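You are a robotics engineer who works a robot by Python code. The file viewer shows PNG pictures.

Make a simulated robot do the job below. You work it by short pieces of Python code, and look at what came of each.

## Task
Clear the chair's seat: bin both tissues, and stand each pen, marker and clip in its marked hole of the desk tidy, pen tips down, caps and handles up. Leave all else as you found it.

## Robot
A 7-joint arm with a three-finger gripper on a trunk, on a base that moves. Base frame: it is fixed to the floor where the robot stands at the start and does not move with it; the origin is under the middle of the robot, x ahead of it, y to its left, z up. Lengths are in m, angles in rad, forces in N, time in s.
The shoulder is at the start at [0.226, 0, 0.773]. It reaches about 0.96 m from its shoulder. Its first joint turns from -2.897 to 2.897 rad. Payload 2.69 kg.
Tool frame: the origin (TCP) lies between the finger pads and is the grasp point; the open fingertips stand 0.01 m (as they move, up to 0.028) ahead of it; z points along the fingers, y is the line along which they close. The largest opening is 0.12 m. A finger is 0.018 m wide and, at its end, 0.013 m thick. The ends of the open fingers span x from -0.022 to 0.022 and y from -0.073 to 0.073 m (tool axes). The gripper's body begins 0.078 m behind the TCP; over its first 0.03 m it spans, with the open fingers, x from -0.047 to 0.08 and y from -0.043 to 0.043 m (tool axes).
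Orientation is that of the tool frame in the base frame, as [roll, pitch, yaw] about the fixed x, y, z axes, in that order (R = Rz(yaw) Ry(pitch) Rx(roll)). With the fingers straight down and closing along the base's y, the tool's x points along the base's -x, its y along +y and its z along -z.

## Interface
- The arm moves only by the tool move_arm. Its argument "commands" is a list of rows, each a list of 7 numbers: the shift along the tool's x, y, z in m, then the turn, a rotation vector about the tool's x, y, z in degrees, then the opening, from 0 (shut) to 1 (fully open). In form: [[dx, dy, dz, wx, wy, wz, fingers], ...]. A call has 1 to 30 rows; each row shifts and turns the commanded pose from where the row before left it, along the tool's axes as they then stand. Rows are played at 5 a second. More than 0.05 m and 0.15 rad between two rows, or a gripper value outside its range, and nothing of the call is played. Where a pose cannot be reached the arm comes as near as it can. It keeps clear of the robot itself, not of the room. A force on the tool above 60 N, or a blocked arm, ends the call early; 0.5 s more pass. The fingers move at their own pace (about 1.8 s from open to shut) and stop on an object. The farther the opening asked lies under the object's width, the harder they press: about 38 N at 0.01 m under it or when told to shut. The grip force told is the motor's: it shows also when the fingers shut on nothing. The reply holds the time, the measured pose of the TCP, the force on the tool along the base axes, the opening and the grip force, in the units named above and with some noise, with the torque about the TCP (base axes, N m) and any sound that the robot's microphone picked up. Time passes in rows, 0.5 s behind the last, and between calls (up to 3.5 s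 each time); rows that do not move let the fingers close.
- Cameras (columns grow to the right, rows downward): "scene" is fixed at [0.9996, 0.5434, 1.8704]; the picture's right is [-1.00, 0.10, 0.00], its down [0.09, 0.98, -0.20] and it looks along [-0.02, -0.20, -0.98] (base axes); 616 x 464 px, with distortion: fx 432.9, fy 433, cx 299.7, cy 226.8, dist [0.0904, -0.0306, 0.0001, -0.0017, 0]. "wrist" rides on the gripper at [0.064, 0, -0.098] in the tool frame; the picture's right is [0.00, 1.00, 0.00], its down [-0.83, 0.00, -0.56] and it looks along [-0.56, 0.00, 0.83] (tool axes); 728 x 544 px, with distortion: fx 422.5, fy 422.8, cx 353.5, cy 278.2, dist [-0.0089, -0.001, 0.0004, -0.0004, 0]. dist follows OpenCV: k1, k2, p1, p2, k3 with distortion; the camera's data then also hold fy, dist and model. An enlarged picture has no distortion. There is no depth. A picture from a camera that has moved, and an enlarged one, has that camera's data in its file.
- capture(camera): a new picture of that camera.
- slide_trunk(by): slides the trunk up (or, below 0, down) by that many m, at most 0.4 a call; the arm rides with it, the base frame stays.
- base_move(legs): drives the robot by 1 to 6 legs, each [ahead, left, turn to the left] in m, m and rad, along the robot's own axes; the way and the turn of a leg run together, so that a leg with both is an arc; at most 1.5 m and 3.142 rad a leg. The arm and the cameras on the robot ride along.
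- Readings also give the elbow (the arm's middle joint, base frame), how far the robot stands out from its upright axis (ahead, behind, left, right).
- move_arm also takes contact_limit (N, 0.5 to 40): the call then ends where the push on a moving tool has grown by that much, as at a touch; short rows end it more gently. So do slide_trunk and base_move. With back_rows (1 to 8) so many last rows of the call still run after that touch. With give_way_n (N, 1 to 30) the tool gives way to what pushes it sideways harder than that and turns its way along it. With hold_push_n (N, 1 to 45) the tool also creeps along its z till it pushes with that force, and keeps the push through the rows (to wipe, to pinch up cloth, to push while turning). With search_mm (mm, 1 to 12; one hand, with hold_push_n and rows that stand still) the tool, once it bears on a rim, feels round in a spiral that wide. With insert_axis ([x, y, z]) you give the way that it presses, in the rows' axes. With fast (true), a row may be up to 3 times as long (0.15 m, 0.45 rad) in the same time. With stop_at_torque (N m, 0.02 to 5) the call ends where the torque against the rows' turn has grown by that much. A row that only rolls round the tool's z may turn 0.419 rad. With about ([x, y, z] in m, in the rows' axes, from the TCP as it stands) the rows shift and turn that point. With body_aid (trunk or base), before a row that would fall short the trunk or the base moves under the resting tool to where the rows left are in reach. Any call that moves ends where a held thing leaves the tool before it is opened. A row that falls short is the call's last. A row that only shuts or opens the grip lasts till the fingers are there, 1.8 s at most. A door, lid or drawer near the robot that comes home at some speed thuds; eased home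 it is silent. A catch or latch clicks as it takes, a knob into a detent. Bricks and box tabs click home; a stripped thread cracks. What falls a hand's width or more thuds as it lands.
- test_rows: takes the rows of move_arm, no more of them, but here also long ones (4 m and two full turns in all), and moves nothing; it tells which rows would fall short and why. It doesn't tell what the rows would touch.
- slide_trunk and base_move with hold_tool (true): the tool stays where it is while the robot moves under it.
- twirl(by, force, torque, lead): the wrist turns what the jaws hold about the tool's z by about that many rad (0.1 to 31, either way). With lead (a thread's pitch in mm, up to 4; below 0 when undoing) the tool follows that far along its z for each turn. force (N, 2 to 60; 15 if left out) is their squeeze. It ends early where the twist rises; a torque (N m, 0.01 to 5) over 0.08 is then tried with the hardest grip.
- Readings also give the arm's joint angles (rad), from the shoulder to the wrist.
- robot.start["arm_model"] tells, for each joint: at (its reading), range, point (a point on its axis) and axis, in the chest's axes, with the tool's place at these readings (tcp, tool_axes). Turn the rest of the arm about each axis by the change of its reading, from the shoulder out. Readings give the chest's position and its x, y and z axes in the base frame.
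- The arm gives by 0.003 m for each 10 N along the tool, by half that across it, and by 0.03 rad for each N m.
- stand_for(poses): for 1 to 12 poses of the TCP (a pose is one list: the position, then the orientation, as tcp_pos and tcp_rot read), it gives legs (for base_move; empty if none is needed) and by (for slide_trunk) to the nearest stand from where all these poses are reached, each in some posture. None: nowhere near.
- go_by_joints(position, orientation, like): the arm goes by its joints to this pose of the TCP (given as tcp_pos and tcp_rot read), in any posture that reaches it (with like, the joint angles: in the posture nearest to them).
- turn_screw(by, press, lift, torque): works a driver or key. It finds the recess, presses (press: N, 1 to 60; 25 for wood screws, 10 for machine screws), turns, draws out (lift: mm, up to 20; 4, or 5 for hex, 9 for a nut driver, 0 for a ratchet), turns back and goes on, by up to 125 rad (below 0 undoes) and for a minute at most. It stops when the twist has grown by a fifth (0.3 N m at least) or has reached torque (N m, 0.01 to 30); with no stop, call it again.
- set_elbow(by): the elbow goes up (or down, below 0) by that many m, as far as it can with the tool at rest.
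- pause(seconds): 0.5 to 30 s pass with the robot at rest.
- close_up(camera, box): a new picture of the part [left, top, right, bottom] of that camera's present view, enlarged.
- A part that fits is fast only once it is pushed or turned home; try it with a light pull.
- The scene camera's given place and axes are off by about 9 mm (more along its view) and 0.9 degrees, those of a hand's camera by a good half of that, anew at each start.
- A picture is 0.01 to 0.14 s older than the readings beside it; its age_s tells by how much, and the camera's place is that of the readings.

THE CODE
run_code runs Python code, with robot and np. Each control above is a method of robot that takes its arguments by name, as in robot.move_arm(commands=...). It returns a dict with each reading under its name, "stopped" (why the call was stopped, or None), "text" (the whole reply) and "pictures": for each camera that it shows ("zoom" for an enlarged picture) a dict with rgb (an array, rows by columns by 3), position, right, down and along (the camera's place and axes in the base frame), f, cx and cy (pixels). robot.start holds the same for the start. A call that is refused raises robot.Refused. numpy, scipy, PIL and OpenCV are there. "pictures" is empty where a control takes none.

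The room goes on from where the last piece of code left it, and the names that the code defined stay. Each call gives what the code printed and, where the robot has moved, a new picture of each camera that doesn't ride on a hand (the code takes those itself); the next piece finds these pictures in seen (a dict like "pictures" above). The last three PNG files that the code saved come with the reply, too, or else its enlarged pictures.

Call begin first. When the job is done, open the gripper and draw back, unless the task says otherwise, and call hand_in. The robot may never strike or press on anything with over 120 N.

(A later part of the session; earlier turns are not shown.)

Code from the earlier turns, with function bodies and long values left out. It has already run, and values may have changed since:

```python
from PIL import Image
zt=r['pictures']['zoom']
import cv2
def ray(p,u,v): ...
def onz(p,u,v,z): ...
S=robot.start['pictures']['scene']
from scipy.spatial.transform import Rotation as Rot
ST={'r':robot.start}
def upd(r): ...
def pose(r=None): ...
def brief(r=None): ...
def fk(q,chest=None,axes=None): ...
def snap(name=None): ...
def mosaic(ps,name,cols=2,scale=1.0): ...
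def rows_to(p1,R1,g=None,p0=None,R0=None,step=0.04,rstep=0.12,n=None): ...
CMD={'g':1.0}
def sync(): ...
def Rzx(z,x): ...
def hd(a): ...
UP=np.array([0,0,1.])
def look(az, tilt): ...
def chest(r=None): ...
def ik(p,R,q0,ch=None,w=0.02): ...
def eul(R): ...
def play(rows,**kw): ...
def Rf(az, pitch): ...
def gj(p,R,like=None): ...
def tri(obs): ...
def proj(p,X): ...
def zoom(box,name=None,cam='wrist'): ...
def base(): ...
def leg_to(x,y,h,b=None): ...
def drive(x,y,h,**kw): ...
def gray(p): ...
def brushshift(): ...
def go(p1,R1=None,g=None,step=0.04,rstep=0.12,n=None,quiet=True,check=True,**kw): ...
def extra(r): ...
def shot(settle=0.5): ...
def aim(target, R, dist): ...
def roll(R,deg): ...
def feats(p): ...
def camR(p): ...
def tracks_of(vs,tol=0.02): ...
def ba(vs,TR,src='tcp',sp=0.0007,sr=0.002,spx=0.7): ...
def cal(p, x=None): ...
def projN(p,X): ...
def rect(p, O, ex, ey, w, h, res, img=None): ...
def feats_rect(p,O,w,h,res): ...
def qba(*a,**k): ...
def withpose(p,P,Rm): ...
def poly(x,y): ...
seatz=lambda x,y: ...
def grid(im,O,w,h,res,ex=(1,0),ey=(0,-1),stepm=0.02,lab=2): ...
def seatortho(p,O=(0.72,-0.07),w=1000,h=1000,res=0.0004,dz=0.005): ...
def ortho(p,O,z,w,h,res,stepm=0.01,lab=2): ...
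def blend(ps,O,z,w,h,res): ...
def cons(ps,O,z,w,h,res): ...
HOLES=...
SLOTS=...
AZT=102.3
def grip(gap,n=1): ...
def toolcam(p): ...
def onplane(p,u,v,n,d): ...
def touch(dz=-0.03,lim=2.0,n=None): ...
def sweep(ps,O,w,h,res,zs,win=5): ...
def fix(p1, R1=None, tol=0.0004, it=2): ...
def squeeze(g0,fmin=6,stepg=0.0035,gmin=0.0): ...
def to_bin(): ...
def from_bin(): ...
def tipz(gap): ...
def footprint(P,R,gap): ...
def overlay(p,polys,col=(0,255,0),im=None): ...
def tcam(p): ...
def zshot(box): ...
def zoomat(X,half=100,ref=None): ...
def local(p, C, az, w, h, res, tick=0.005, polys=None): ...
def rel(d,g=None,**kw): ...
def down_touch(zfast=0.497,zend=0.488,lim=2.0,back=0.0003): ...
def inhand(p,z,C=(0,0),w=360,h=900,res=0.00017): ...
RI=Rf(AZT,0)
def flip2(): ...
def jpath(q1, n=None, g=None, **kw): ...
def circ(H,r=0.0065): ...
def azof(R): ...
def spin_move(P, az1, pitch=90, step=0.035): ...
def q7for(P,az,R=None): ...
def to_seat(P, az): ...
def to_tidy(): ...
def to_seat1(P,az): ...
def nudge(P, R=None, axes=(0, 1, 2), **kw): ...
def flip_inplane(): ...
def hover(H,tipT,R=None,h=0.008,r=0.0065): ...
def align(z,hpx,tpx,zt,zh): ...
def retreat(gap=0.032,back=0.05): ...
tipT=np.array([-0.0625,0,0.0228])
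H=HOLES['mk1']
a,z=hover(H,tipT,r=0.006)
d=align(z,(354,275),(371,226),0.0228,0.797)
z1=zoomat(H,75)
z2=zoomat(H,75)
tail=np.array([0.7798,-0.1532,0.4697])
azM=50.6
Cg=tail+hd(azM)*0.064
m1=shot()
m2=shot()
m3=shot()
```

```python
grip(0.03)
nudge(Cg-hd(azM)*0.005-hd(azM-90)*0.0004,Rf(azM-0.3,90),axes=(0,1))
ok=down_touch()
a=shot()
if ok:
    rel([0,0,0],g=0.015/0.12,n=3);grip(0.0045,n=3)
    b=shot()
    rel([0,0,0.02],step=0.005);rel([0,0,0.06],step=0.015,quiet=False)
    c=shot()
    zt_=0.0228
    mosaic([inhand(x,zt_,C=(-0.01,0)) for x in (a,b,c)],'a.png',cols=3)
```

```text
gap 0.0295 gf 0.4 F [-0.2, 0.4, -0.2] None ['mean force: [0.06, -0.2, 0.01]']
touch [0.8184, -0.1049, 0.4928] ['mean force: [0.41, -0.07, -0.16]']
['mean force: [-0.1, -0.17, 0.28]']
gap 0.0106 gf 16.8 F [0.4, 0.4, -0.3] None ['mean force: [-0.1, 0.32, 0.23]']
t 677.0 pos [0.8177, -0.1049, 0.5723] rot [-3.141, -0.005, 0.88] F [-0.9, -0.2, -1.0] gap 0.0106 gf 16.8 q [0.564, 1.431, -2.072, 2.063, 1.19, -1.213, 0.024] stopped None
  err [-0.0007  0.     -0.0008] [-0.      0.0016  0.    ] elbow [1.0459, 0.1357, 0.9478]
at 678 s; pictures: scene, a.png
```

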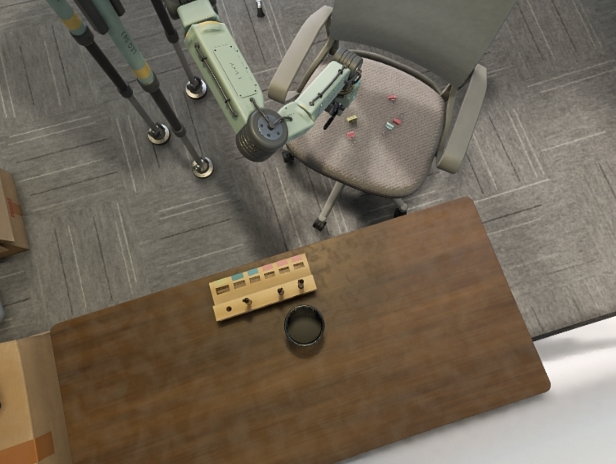

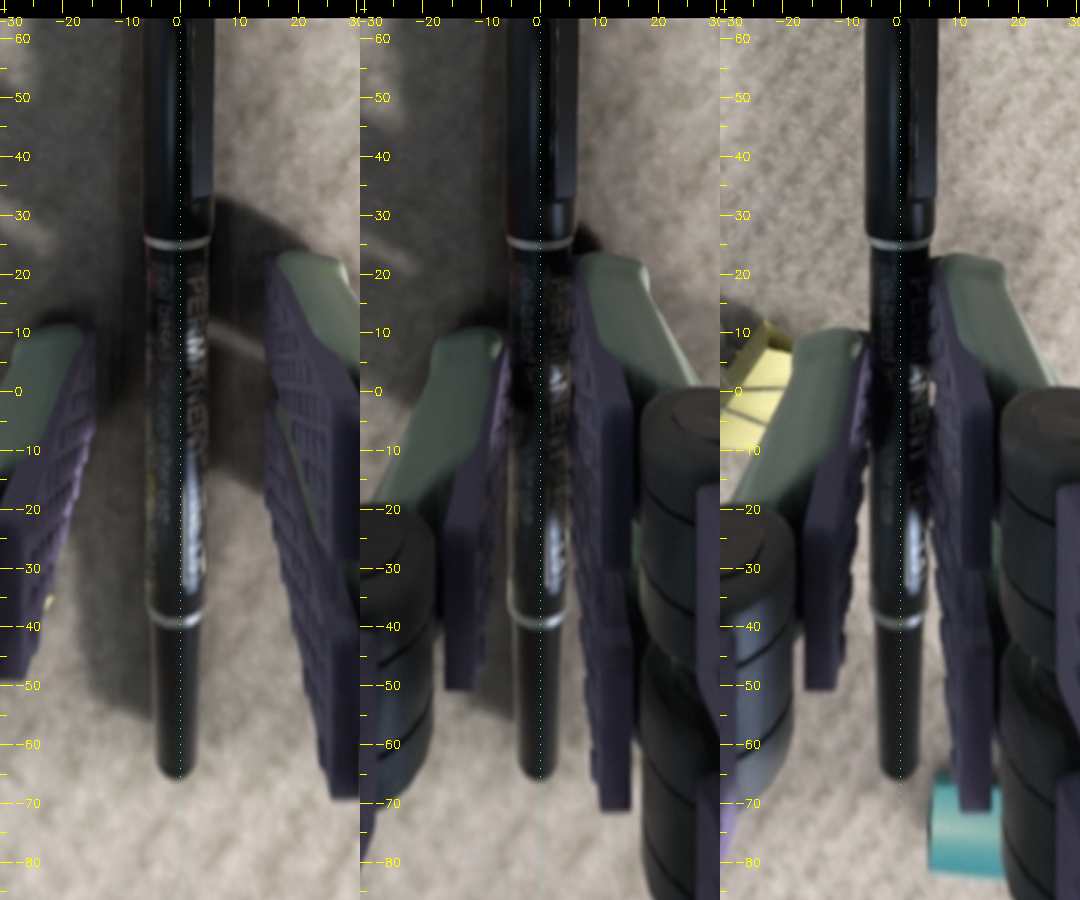

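```python
to_tidy()
go([1.14,0.39,0.96],RI)
tipT=np.array([-0.063,-0.0002,0.0228]);H=HOLES['mk2'];a,z=hover(H,tipT,r=0.006)
print('near edge px',proj(toolcam(z),tipT-[0,0,0.003]))
```

```text
t 684.4 pos [1.001, 0.3005, 0.9689] rot [3.139, -1.222, 1.923] F [-0.2, 0.7, -0.1] gap 0.0106 gf 17.1 q [1.733, 1.546, -1.456, 2.456, 0.466, -1.3, -1.775] stopped None
[1.4333, 0.0669, 1.0141]
pred hole px [364.7897 272.8748] pred tip px [379.1792 234.785 ]
t 688.9 pos [1.1726, 0.4788, 0.8648] rot [-2.155, -1.564, 0.8] F [-0.5, 0.2, -0.5] gap 0.0106 gf 17.4 q [1.995, 1.136, -1.682, 1.925, -0.361, -0.6, -1.663] stopped None
near edge px [378.9263 262.8327]
at 689 s; pictures: scene, a.png
```

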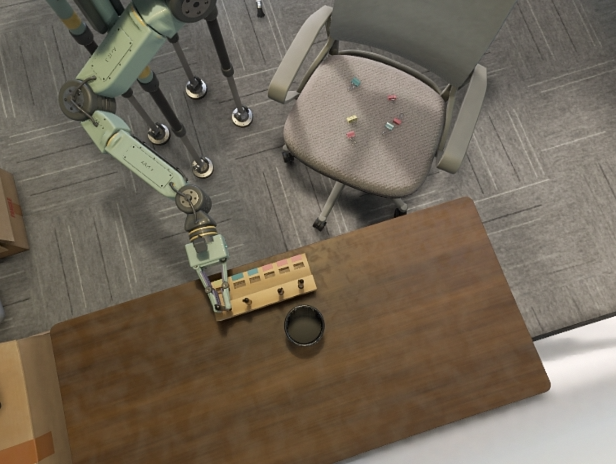

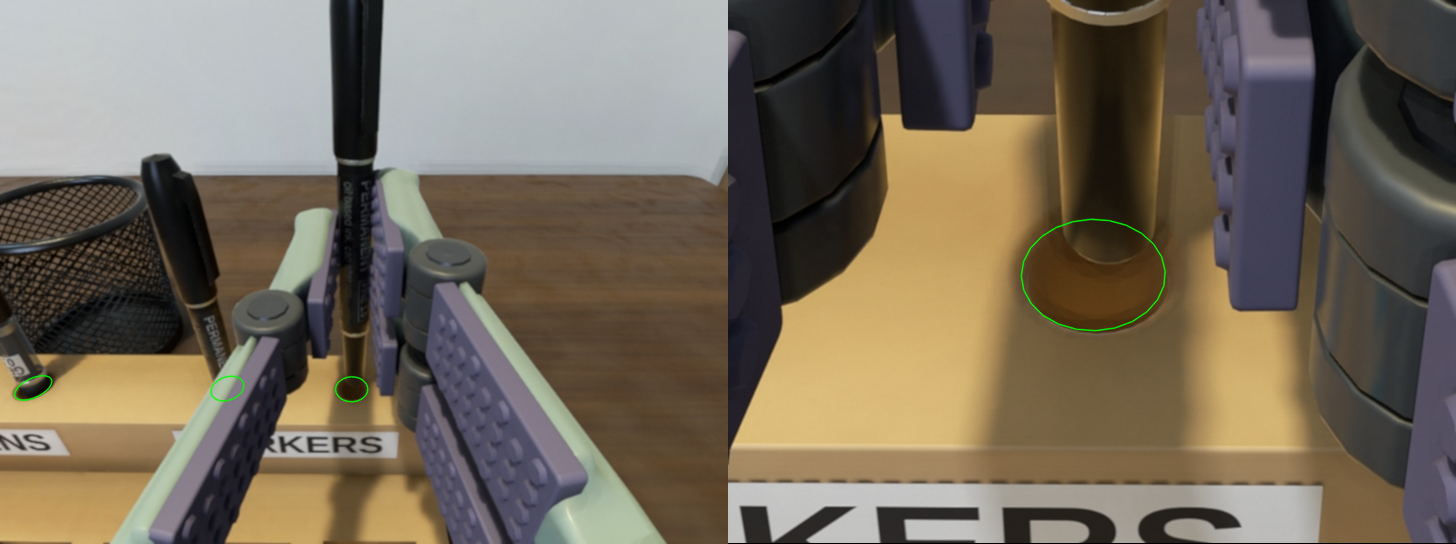

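```python
d=align(z,(369,271),(380,235),0.0228,0.797)
rel([0,0,d[2]-0.012],step=0.003,contact_limit=2.5)
z1=zoomat(H,75)
if not ST['r']['stopped']: rel([0,0,-0.0265],step=0.003,contact_limit=2.5,quiet=False)
z2=zoomat(H,75)
if pose()[0][2]<0.826:
    b,c=retreat();mosaic([z1,z2,b,c],'a.png')
else: mosaic([z1,z2],'a.png')
```

```text
hole [1.1663 0.5009 0.797 ] tip [-0.063  -0.0001  0.0228] d [-0.001   0.0001 -0.0047]
t 689.2 pos [1.1726, 0.4788, 0.8649] rot [-2.154, -1.563, 0.797] F [0.3, -0.2, 0.0] gap 0.0106 gf 17.5 q [1.995, 1.136, -1.682, 1.927, -0.361, -0.6, -1.663] stopped None
  err [ 0.0025  0.0003 -0.0031] [-0.0056  0.0054 -0.0009] elbow [1.464, -0.0212, 0.8645]
t 693.1 pos [1.1713, 0.481, 0.8222] rot [-2.152, -1.562, 0.799] F [-0.4, -0.1, 0.6] gap 0.0106 gf 16.6 q [2.005, 1.031, -1.709, 1.868, -0.485, -0.545, -1.642] stopped None
  err [ 0.0012  0.0025 -0.0026] [-0.0063  0.0061  0.0031] elbow [1.4482, -0.029, 0.8293]
gap 0.0315 gf 0.0 F [0.3, -0.6, 0.7] None ['mean force: [0.19, 0.0, -0.09]']
at 699 s; pictures: scene, a.png
```

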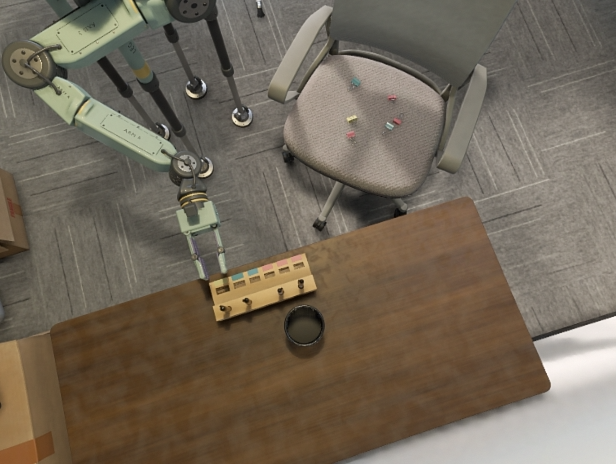

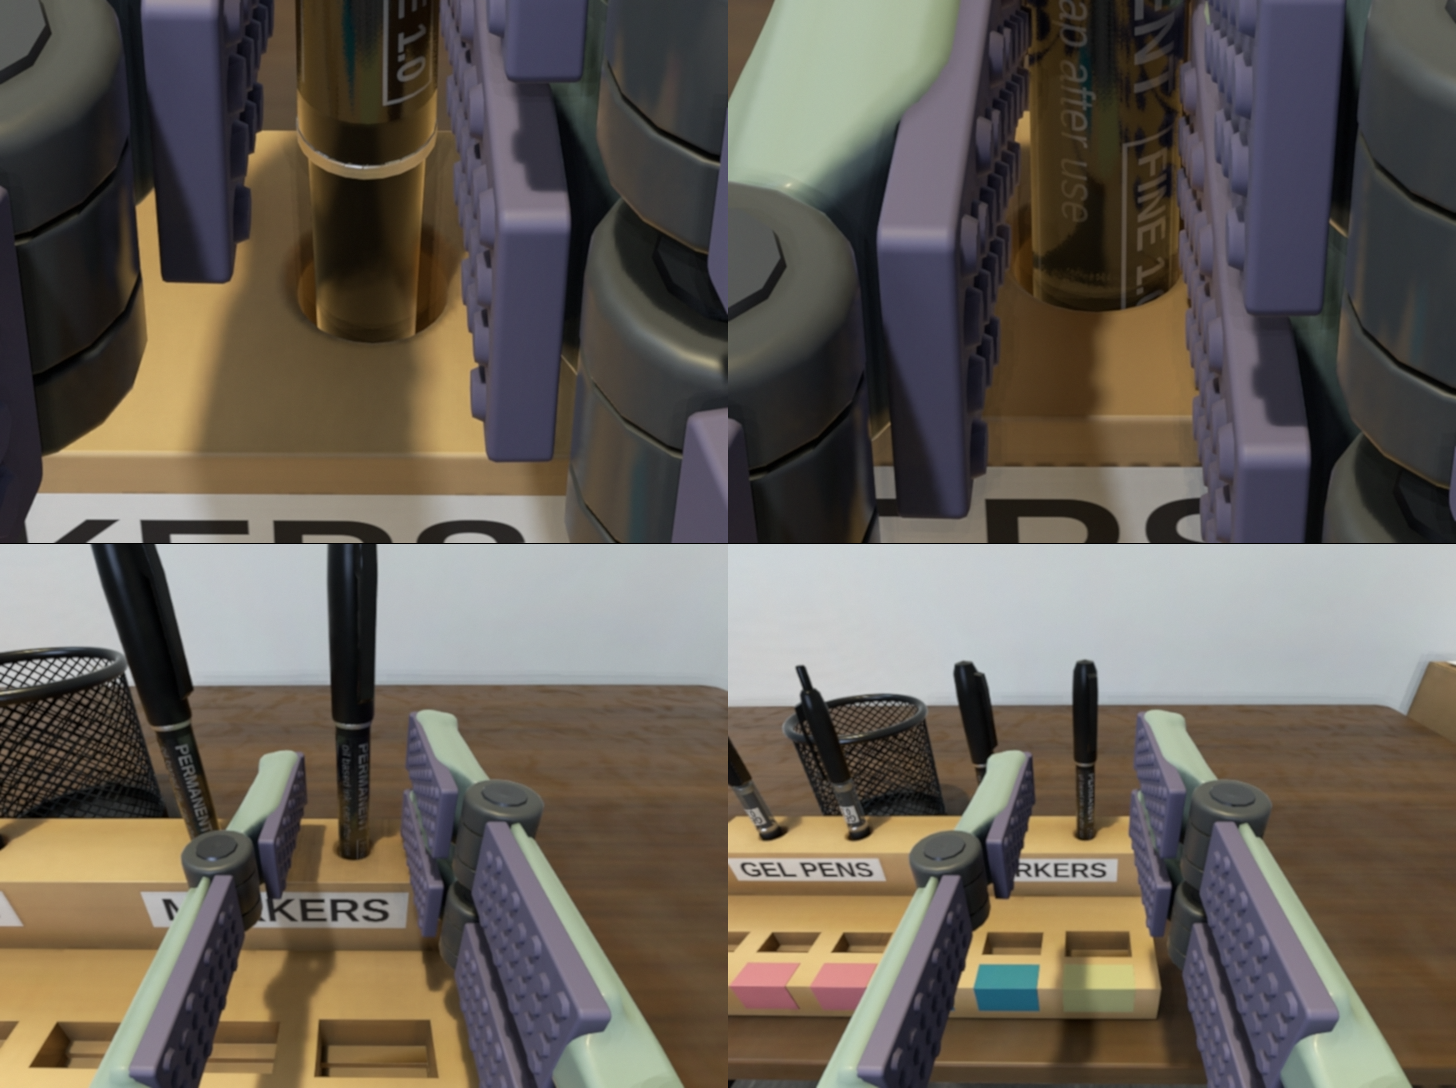

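```python
grip(0.1)
go([1.10,0.36,0.95],Rf(AZT,20))
slv={}
for key in ('p2','yel'):
    for pit in (56,38,20):
        R=Rf(AZT,pit);P=aim(SLOTS[key],R,0.27 if pit>50 else 0.24);go(P,R,step=0.03);shot()
        slv[key,pit]=zoomat(SLOTS[key],50)
go([1.10,0.36,0.95],Rf(AZT,20))
mosaic([local(slv[k],SLOTS[k[0]],AZT,500,400,0.00008)[0] for k in slv],'a.png',cols=3)
for k in slv:
    d=tcam(slv[k])['position']-SLOTS[k[0]];print(k,d@hd(AZT-90),d@hd(AZT),d[2])
```

```text
gap 0.1004 gf 0.4 F [0.5, -0.3, 1.3] None ['mean force: [0.12, 0.1, -0.02]']
('p2', 56) 0.0022498401525772164 0.0009736841788062956 0.2652367186164625
('p2', 38) 0.0024559501307515833 -0.07218935617378404 0.22368659114588985
('p2', 20) 0.0021647242244547255 -0.13798065603479576 0.1896840545746309
('yel', 56) 0.002666605447077896 0.0012915387872180436 0.2638355950662913
('yel', 38) 0.0032588541679780657 -0.0723236349886163 0.2230186124314547
('yel', 20) 0.0019277810230380055 -0.1386708086142925 0.18915093630769497
at 715 s; pictures: scene, a.png
```

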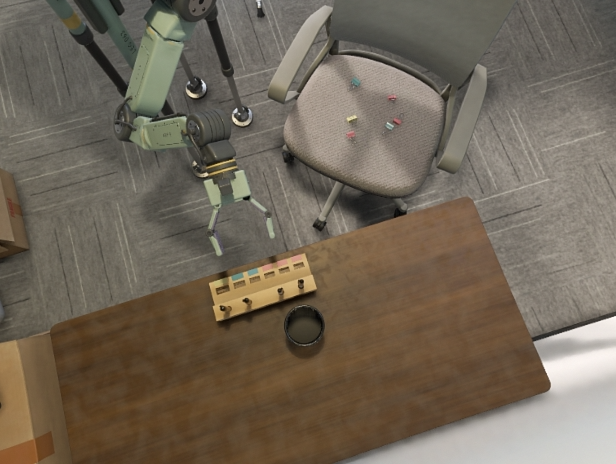

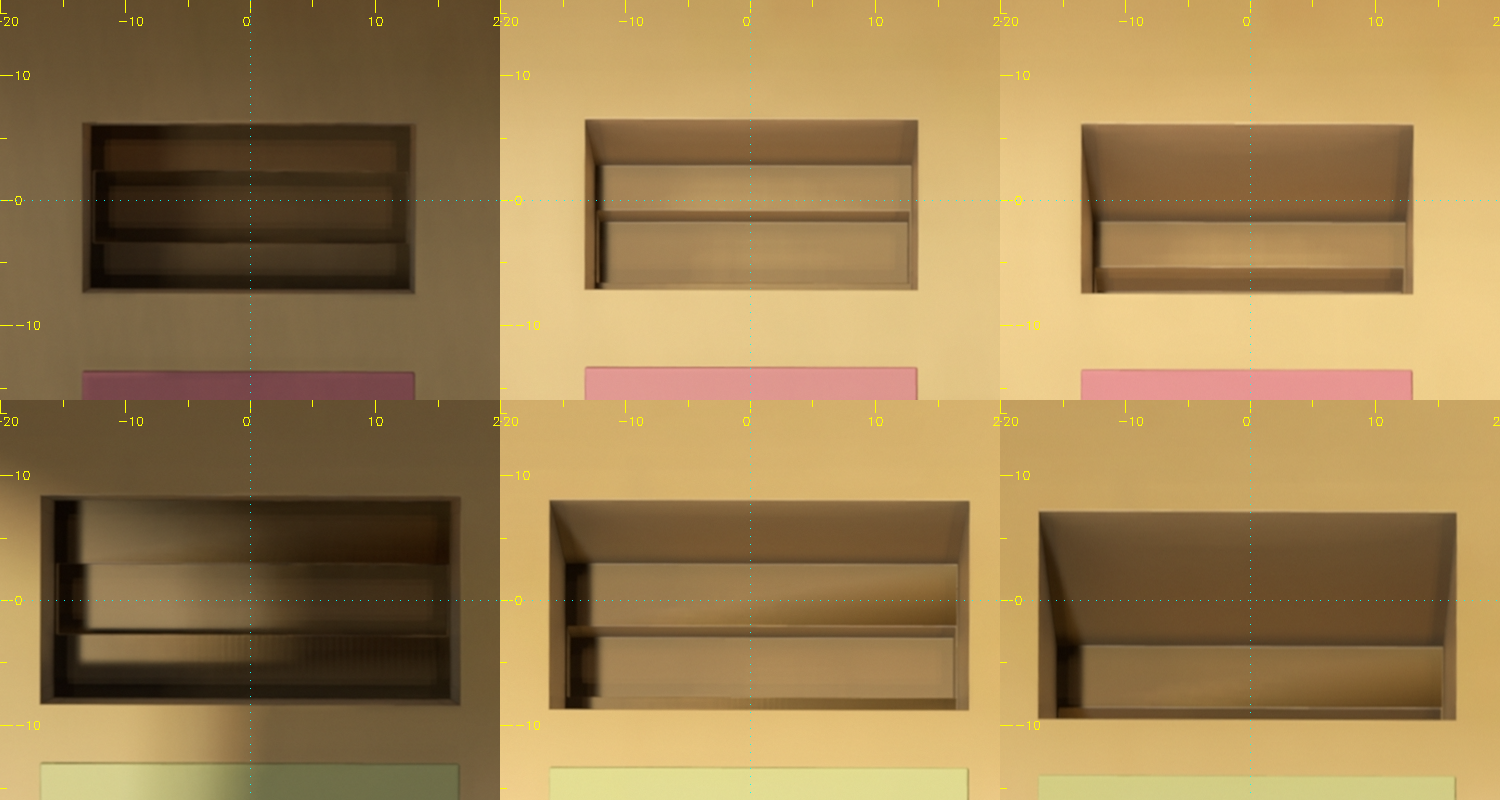

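```python
Ck=np.array([0.768,-0.045,0.468]);azk=101.5
grip(0.09)
to_seat([Ck[0],Ck[1],0.60],azk)
cv_=[]
for dx,dy in ((-0.045,0),(0.03,0.0),(0.0,0.0)):
    P=Ck+hd(azk)*dx+hd(azk-90)*dy;go([P[0],P[1],0.53]);shot();cv_.append(zoomat(Ck,90))
R=Rf(azk+90,35);go([Ck[0]+0.02,Ck[1],0.60],Rf(azk+60,80));go(aim(Ck,R,0.21),R,step=0.02);shot();cv_.append(zoomat(Ck,65));brief();print(ST['r']['elbow'])
go([Ck[0]+0.02,Ck[1],0.60],Rf(azk+60,80));go([Ck[0],Ck[1],0.56],Rf(azk,90));CMD['az']=azk
mosaic(cv_,'a.png')
mosaic([local(p,Ck,azk,400,600,0.0001)[0] for p in cv_],'b.png',cols=4)
```

```text
gap 0.0904 gf 0.1 F [-0.3, -0.3, -0.2] None ['mean force: [0.2, 0.42, -0.08]']
q [ 0.5651  1.4981 -1.9987  1.8918  1.3546 -1.1922 -1.089 ] az 101.5
t 723.7 pos [0.7685, -0.0454, 0.6001] rot [-3.138, 0.0, 1.77] F [-0.3, 0.1, 0.1] gap 0.0904 gf 0.0 q [0.614, 1.384, -1.923, 1.895, 1.269, -1.302, -1.117] stopped None
[1.0605, 0.1397, 0.9391]
t 732.5 pos [0.7994, -0.0388, 0.5549] rot [-3.141, -0.963, -2.944] F [0.0, 0.2, 0.1] gap 0.0904 gf 0.0 q [1.236, 1.211, -2.391, 2.068, -0.129, -0.288, -2.084] stopped None
[1.2811, 0.1219, 0.8672]
at 737 s; pictures: scene, a.png, b.png
```

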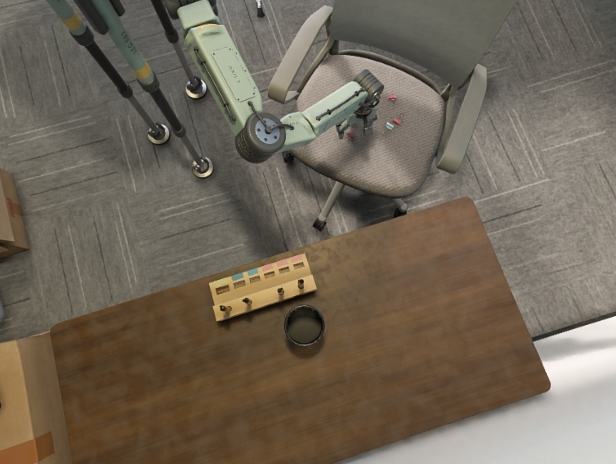

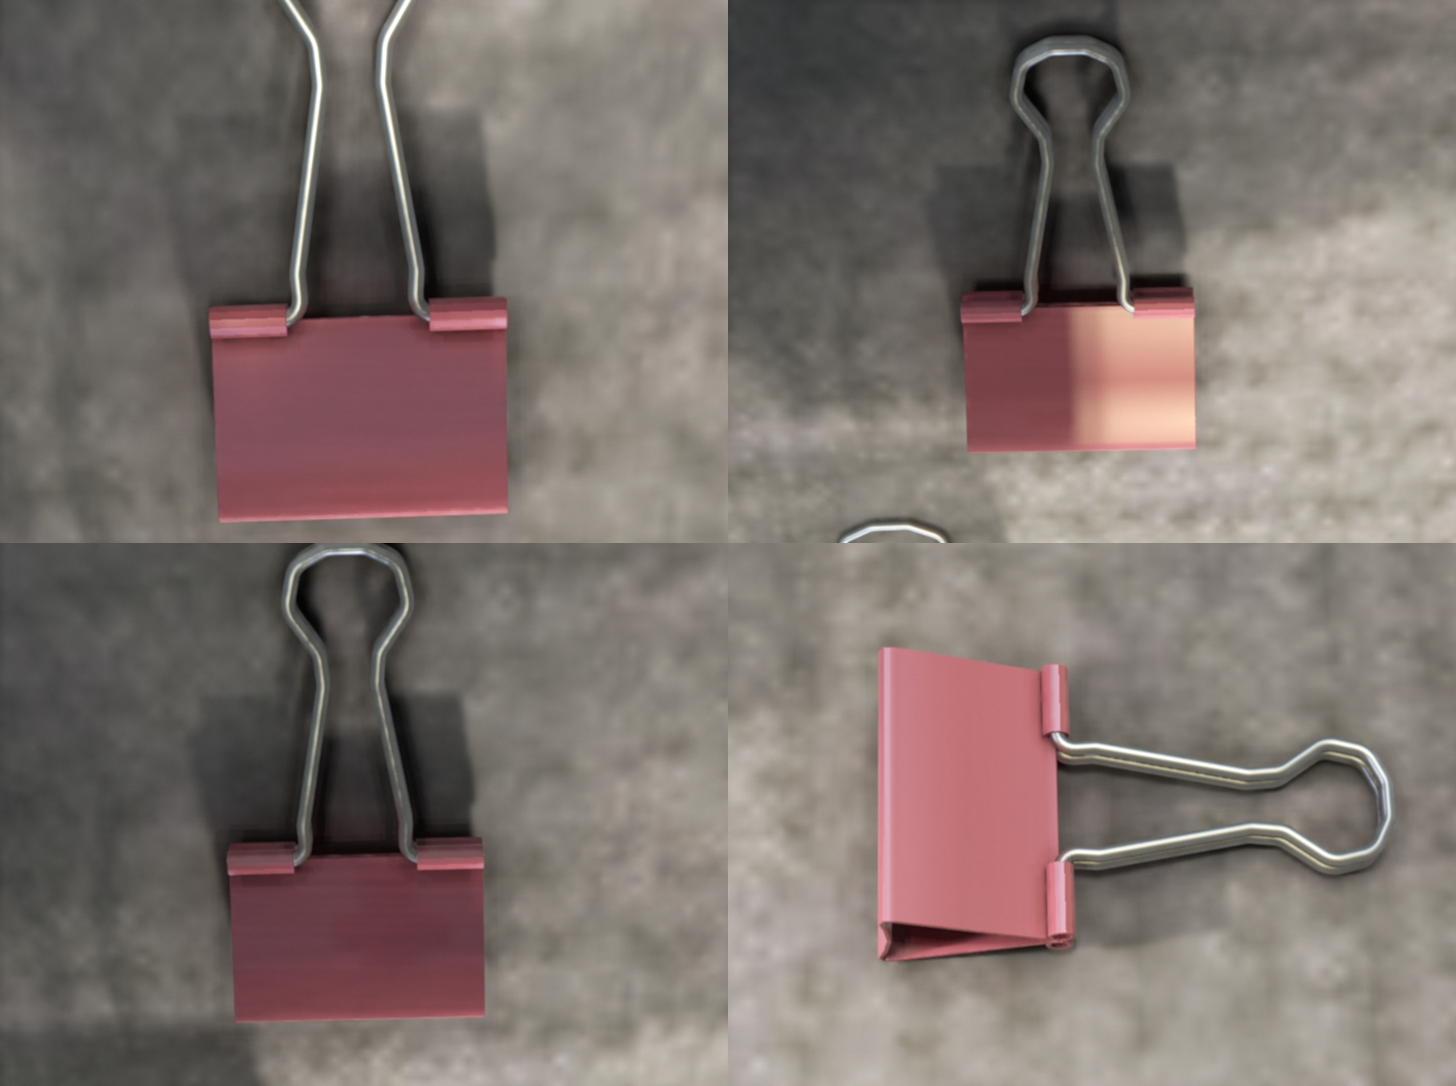

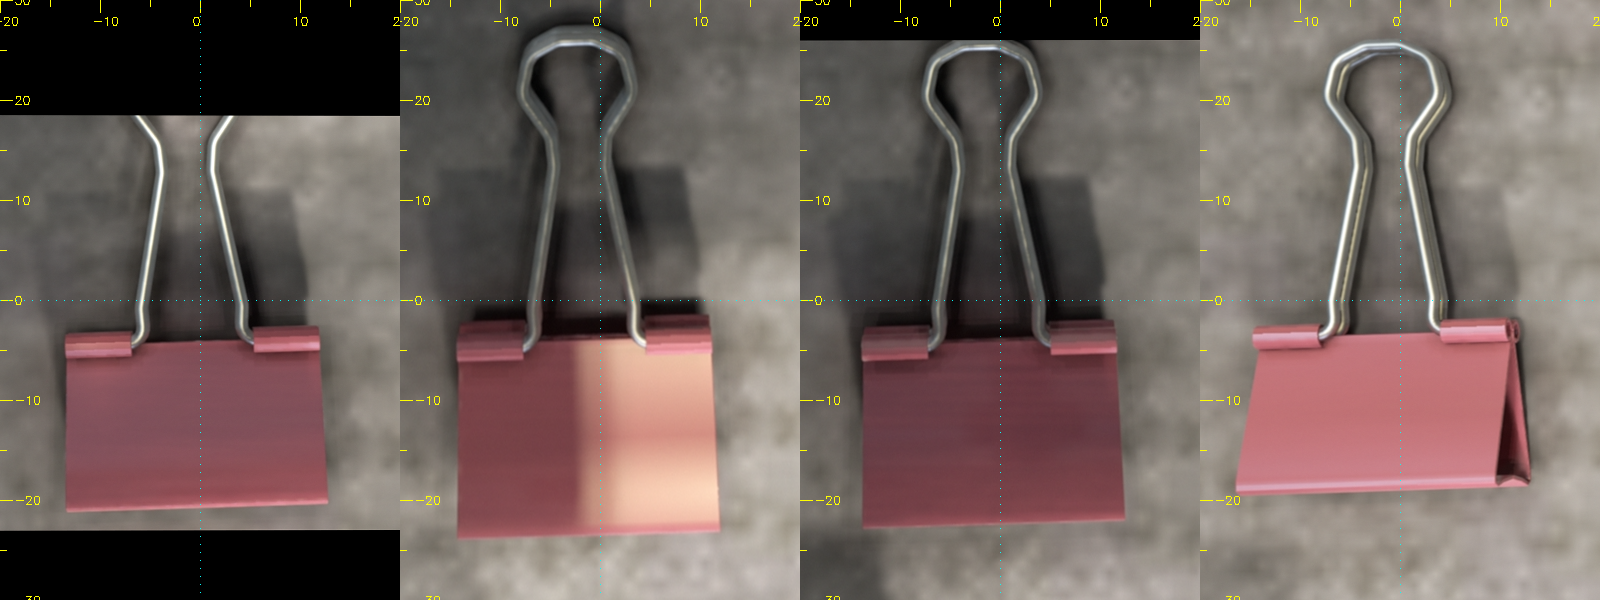

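```python
def lp(C,az,lat,al,z=None):
    P=np.array(C,float)+hd(az-90)*lat/1000+hd(az)*al/1000
    if z is not None: P[2]=z
    return P
azg=azk+1.7;Pg=lp(Ck,azk,-1.9,26);Rg=Rf(azg,90)
grip(0.022)
go([Pg[0],Pg[1],0.503],Rg,step=0.015);shot()
zz=zoomat(Pg-hd(azg)*0.018,85)
def toolview(p,z,C=(-0.015,0),w=500,h=700,res=0.0001): return inhand(p,z,C=C,w=w,h=h,res=res)
mosaic([toolview(zz,zz['tcp'][2]-0.4665),zz['rgb']],'a.png');brief()
```

```text
gap 0.0217 gf 0.1 F [-0.1, 1.2, -0.4] None ['mean force: [0.23, -0.23, -0.01]']
t 739.9 pos [0.761, -0.0195, 0.5043] rot [-3.14, -0.005, 1.799] F [-0.4, -0.1, 0.3] gap 0.0217 gf 0.1 q [0.557, 1.288, -2.068, 1.66, 1.206, -1.124, -1.241] stopped None
at 740 s; pictures: scene, a.png
```

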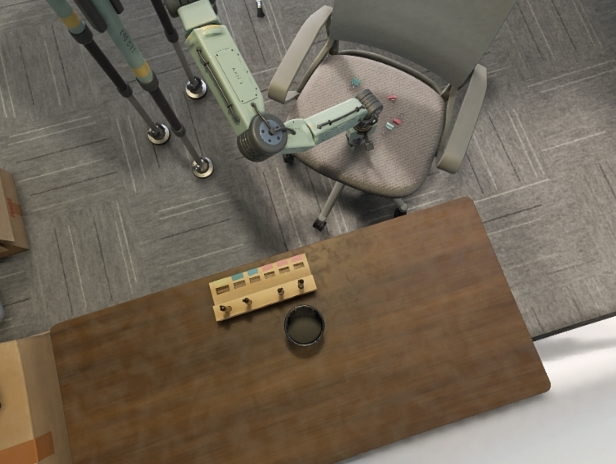

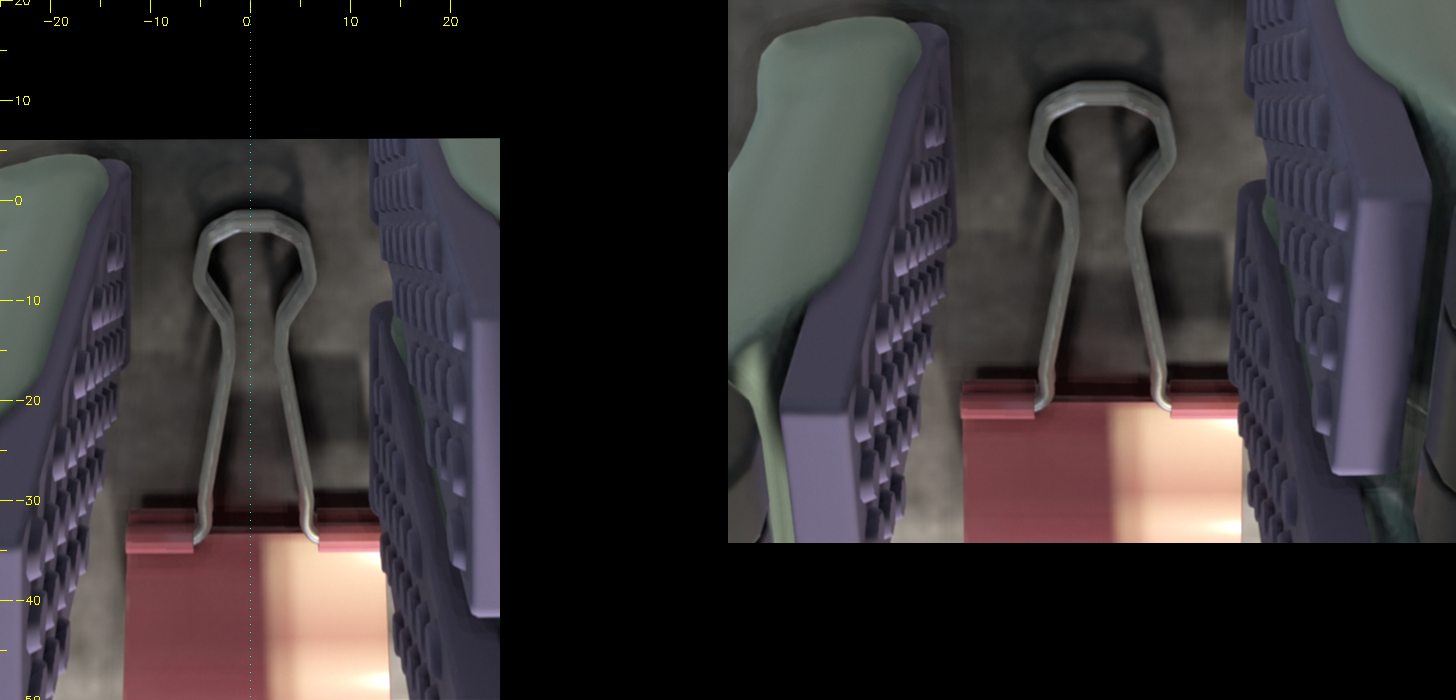

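```python
def relt(x,y,z=0,yaw=0,**kw):
    R=CMD['R'];return go(CMD['p']+R@np.array([x,y,z])/1000,R@Rot.from_rotvec([0,0,np.radians(yaw)]).as_matrix(),**kw)
relt(-1.8,0.45,4)
down_touch(back=0)
rel([0,0,-0.0008],check=False);print(extra(upd(robot.pause(seconds=0.6))))
BOX=[270,205,440,385]
z0=zshot(BOX)
rel([0,0,0],g=0.015/0.12,n=2);grip(0.0075,n=3)
z1=zshot(BOX)
rel([0,0,0.012],step=0.003);upd(robot.pause(seconds=0.5));brief()
z2=zshot(BOX)
mosaic([toolview(p,0.026,C=(-0.025,0),w=450) for p in (z0,z1,z2)],'a.png',cols=3)
```

```text
touch [0.7621, -0.0211, 0.4916] ['mean force: [0.54, -0.16, 0.14]']
['mean force: [0.28, 0.22, 2.31]']
['mean force: [0.19, 0.14, 2.05]']
gap 0.011 gf 10.9 F [-0.5, 0.1, 0.2] None ['mean force: [0.23, -0.03, 0.57]']
t 748.5 pos [0.7617, -0.0222, 0.5045] rot [3.141, -0.003, 1.799] F [0.5, 0.0, 0.4] gap 0.011 gf 10.9 q [0.559, 1.285, -2.065, 1.667, 1.201, -1.131, -1.236] stopped None
at 749 s; pictures: scene, a.png
```

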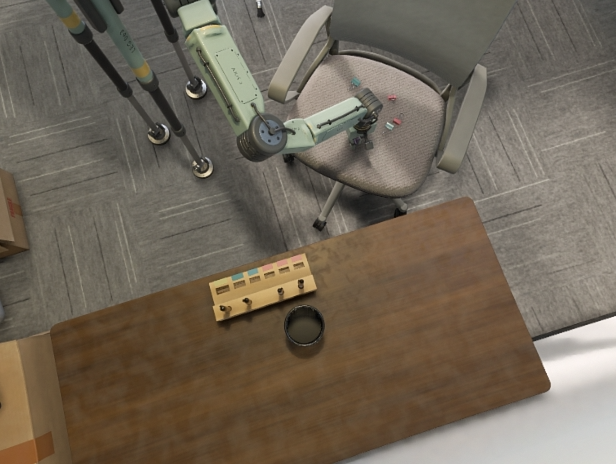

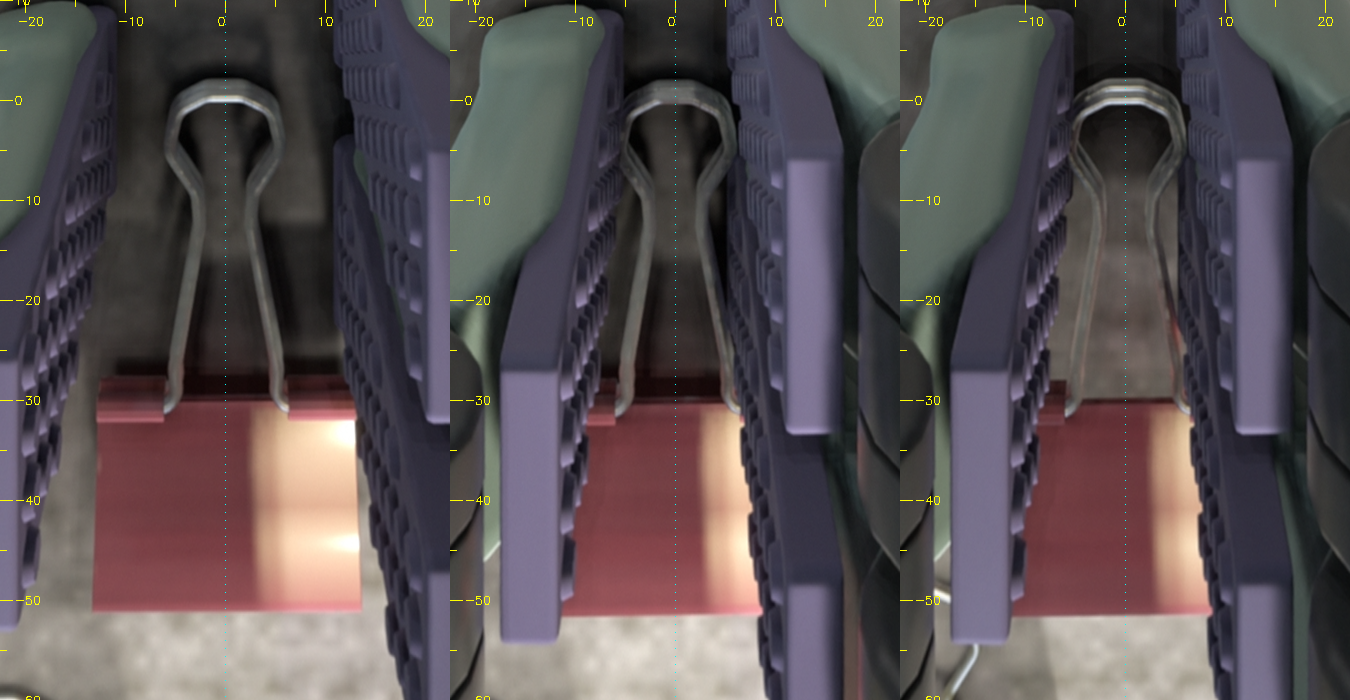

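```python
BOX2=[280,225,430,375]
zh=zshot(BOX2)
rel([0,0,0.05],step=0.015)
to_tidy()
RC=Rf(AZT,-6)
nc=onplane(toolcam(z2),*proj(toolcam(z2),[-0.0513,0,0.026]),[0,0,1],0.0155);print('near corner',nc)
backT=nc+0.006*np.array([-np.sin(np.radians(6)),0,np.cos(np.radians(6))]);print(backT)
Sx=SLOTS['p1']
go(Sx+[0,0,0.07]-hd(AZT)*0.02-RC@backT,RC,step=0.025,quiet=False)
go(Sx+[0,0,0.02]-RC@backT,RC,step=0.012)
a=shot();zA=zshot([270,240,440,410])
go(Sx+[0,0,0.004]-RC@backT,RC,step=0.005,contact_limit=2.5,quiet=False)
b=shot();zB=zshot([270,240,440,410])
def scz(X,half=22):
    u,v=proj(S,X);u+=SOFF[0];v+=SOFF[1];return zoom([u-half,v-half*.75,u+half,v+half*.75],cam='scene')
SOFF=np.array([300.5,286])-proj(S,HOLES['pen1']);print(SOFF)
zC=scz(Sx+[0,0,0.01],30)
SZ={'p1':(26.5,13.5),'p2':(26.5,13.5),'p3':(26.5,13.5),'blue':(26.5,13.2),'teal':(29.5,14.7),'yel':(33.6,16.6)}
def srect(k): 
    w,h=SZ[k];return [lp(SLOTS[k],AZT,x*w/2,y*h/2) for x,y in((-1,-1),(1,-1),(1,1),(-1,1))]
mosaic([overlay(tcam(b),[srect(k) for k in SLOTS]),overlay(tcam(zA),[srect('p1')]),overlay(tcam(zB),[srect('p1')]),zC],'a.png')
```

```text
t 756.5 pos [0.9987, 0.3031, 0.9689] rot [-3.131, -1.219, 1.912] F [-0.7, -0.5, 0.1] gap 0.0109 gf 9.3 q [1.731, 1.557, -1.461, 2.449, 0.471, -1.286, -1.766] stopped None
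[1.4349, 0.0659, 1.0174]
near corner [-0.0413  0.      0.0155]
[-0.0419  0.      0.0215]
t 757.9 pos [1.001, 0.3663, 0.8736] rot [-0.023, -1.472, -1.334] F [-0.1, 0.0, 0.1] gap 0.0109 gf 9.1 q [1.672, 1.222, -1.902, 2.178, -0.599, -1.241, -1.475] stopped None
  err [ 0.0008  0.0016 -0.0013] [-0.0063  0.001  -0.0008] elbow [1.4054, 0.0607, 0.8878]
t 761.0 pos [0.996, 0.3855, 0.8076] rot [-0.025, -1.475, -1.332] F [-0.2, 0.3, 0.6] gap 0.0109 gf 9.4 q [1.641, 1.145, -1.983, 2.012, -0.735, -1.183, -1.363] stopped None
  err [ 0.0001  0.0012 -0.0013] [-0.0093  0.0004 -0.0008] elbow [1.3854, 0.0596, 0.8583]
[0.2682 6.2559]
at 762 s; pictures: scene, a.png
```

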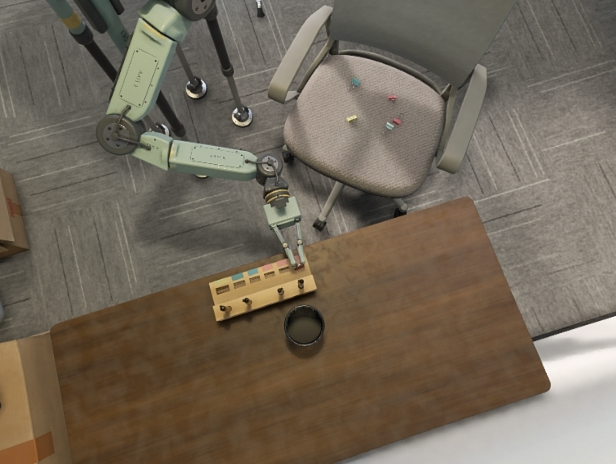

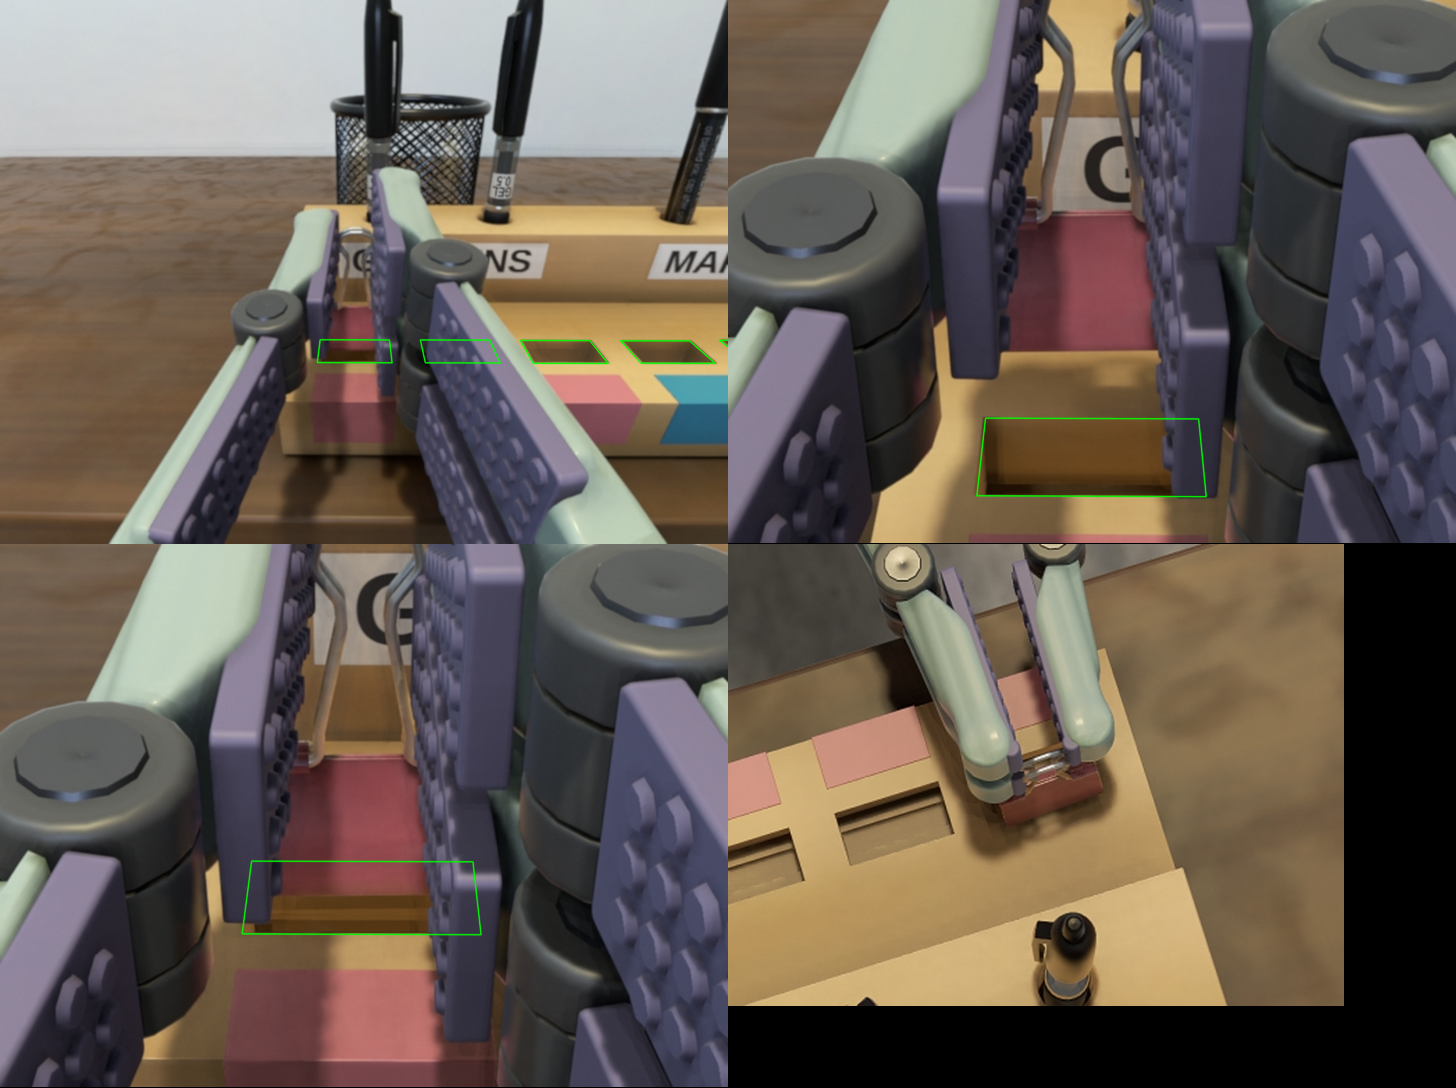

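```python
TC=(SLOTS['p1']+SLOTS['yel'])/2
def synth(w,h,res):
    im=np.zeros((h*4,w*4),np.float32)
    for k in SLOTS:
        d=np.array(srect(k))-TC;uv=np.column_stack([d@hd(AZT-90)/res+w/2,-d@hd(AZT)/res+h/2])
        cv2.polylines(im,[np.round((uv*4+1.5)*16).astype(np.int32)],True,1.0,2,cv2.LINE_8,4)
    return cv2.resize(im,(w,h),interpolation=cv2.INTER_AREA)
def edge_pts(keys):
    pts=[];nrm=[]
    for k in keys:
        c=srect(k)
        for i in range(4):
            a,b=c[i],c[(i+1)%4];t=(b-a)/np.linalg.norm(b-a);n=np.cross(t,UP)
            for s in np.linspace(0.12,0.88,14 if i%2==0 else 8): pts.append(a+(b-a)*s);nrm.append(n)
    return np.array(pts),np.array(nrm)
from scipy.ndimage import map_coordinates
SC_={'x':np.zeros(4)}
def scam(p,x=None):
    x=SC_['x'] if x is None else x;q=dict(p);Rm=Rot.from_matrix(camR(p)).as_matrix()@Rot.from_rotvec(x[:3]).as_matrix()
    q['right'],q['down'],q['along']=Rm.T;q['position']=np.array(p['position'])+np.array([0,0,x[3]]);return q
E,N=edge_pts(SLOTS);g=cv2.GaussianBlur(gray(zt).astype(np.float32),(0,0),0.6)
def score(x,dd=0.0004):
    c=scam(zt,x);u,v=projN(c,E+N*dd);u2,v2=projN(c,E-N*dd)
    return -(map_coordinates(g,[v,u],order=1)-map_coordinates(g,[v2,u2],order=1)).mean()
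best=min(((score(np.array([a,b,c_,0]),0.0008),a,b,c_) for a in np.arange(-0.02,0.02,0.0005) for b in np.arange(-0.012,0.012,0.0005) for c_ in np.arange(-0.02,0.021,0.01)))
from scipy.optimize import minimize
x=np.r_[best[1:],0]
for dd in (0.0006,0.0003): 
    s=minimize(lambda y:score(y*[1e-3,1e-3,5e-3,5e-3],dd),x/[1e-3,1e-3,5e-3,5e-3],method='Nelder-Mead',options=dict(initial_simplex=x/[1e-3,1e-3,5e-3,5e-3]+np.r_[np.zeros((1,4)),np.eye(4)*0.4]));x=s.x*[1e-3,1e-3,5e-3,5e-3]
print(best,x,s.fun);SC_['x']=x
im1=local(scam(zt),TC,AZT,1400,260,0.00018,polys=[srect(k) for k in SLOTS])[0]
zC=scz(Sx+[0,0,0.005],25)
im2=local(scam(zC),Sx+[0,0,0.003],AZT,700,450,0.00008,polys=[srect('p1')])[0];im3=local(scam(zC),Sx+hd(AZT-90)*0.02,AZT,700,450,0.00012,polys=[srect('p1'),srect('p2')])[0]
Image.fromarray(np.vstack([im1,np.hstack([im2,im3])])).save('a.png')
```

```text
(np.float32(-57.885468), np.float64(0.01350000000000003), np.float64(-0.00049999999999999), np.float64(-0.01)) [ 0.0145 -0.0014 -0.0048 -0.0164] -42.717559814453125
at 762 s; pictures: a.png
```

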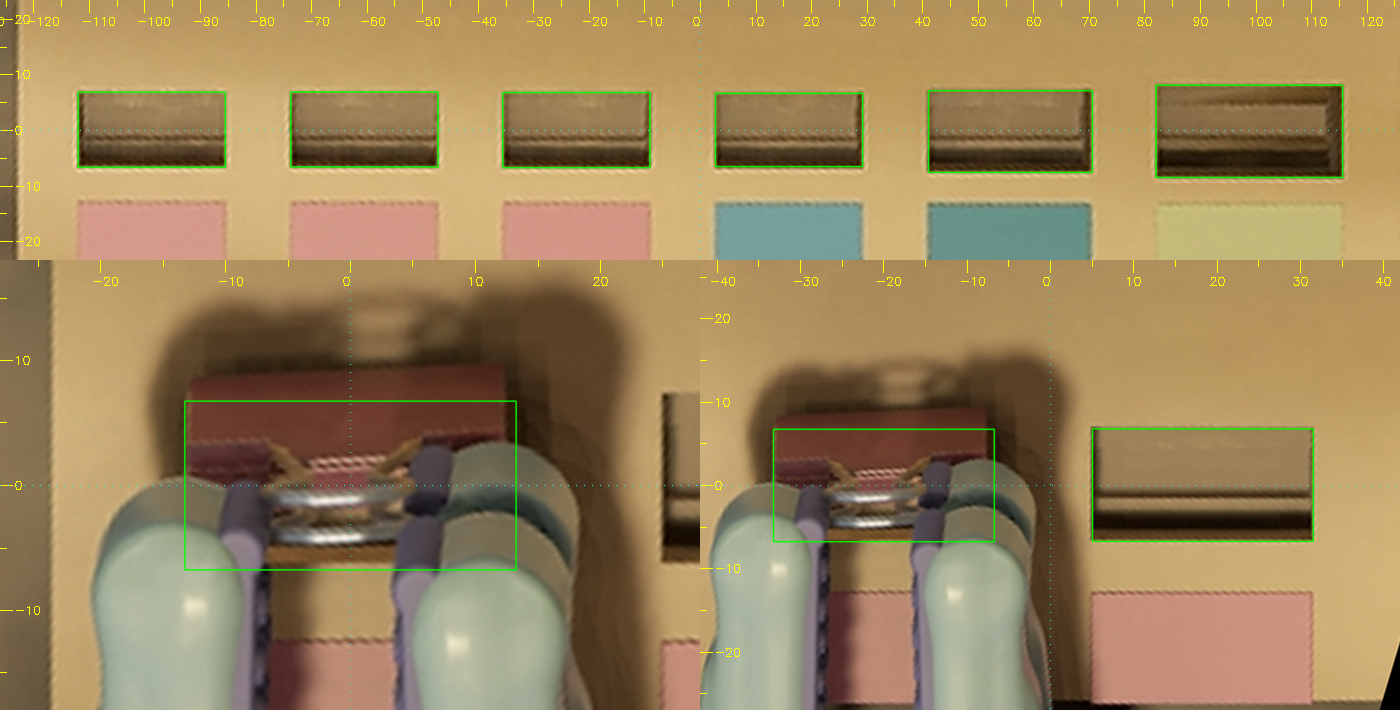

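```python
def adj(lat=0,al=0,up=0,yaw=0,pitch=0,rollc=0,pt=None,**kw):
    # shift in the tidy's axes (mm), turn about the held point (deg): yaw about up, pitch about the row, rollc about the depth axis
    pt=backT if pt is None else pt
    R=CMD['R'];X=CMD['p']+R@pt
    R1=Rot.from_rotvec(np.radians(yaw)*UP+np.radians(pitch)*hd(AZT-90)+np.radians(rollc)*hd(AZT)).as_matrix()@R
    return go(X+(hd(AZT-90)*lat+hd(AZT)*al+UP*up)/1000-R1@pt,R1,**kw)
def look2(key,h=0.003,gain=1.6,extra_=None):
    upd(robot.pause(seconds=0.6));print(extra(ST['r']))
    zC=scz(SLOTS[key]+[0,0,0.005],25)
    c=scam(zC);c['rgb']=np.clip(c['rgb'].astype(float)*gain,0,255).astype(np.uint8)
    im=local(c,SLOTS[key]+[0,0,h],AZT,700,544,0.00007,polys=[srect(key)])[0]
    zB=zshot([270,240,440,410]);mosaic([im,overlay(tcam(zB),[srect(key)])],'a.png')
    p,R=pose();d=p+R@backT-SLOTS[key];print('model back: lat %.1f al %.1f up %.1f'%(d@hd(AZT-90)*1000,d@hd(AZT)*1000,d[2]*1000))
    return zC,zB
adj(lat=0.2,al=-3.1,yaw=-3.2)
zC,zB=look2('p1')
```

```text
['mean force: [-0.05, -0.04, -0.11]']
model back: lat -0.4 al -1.9 up 2.3
at 763 s; pictures: scene, a.png
```

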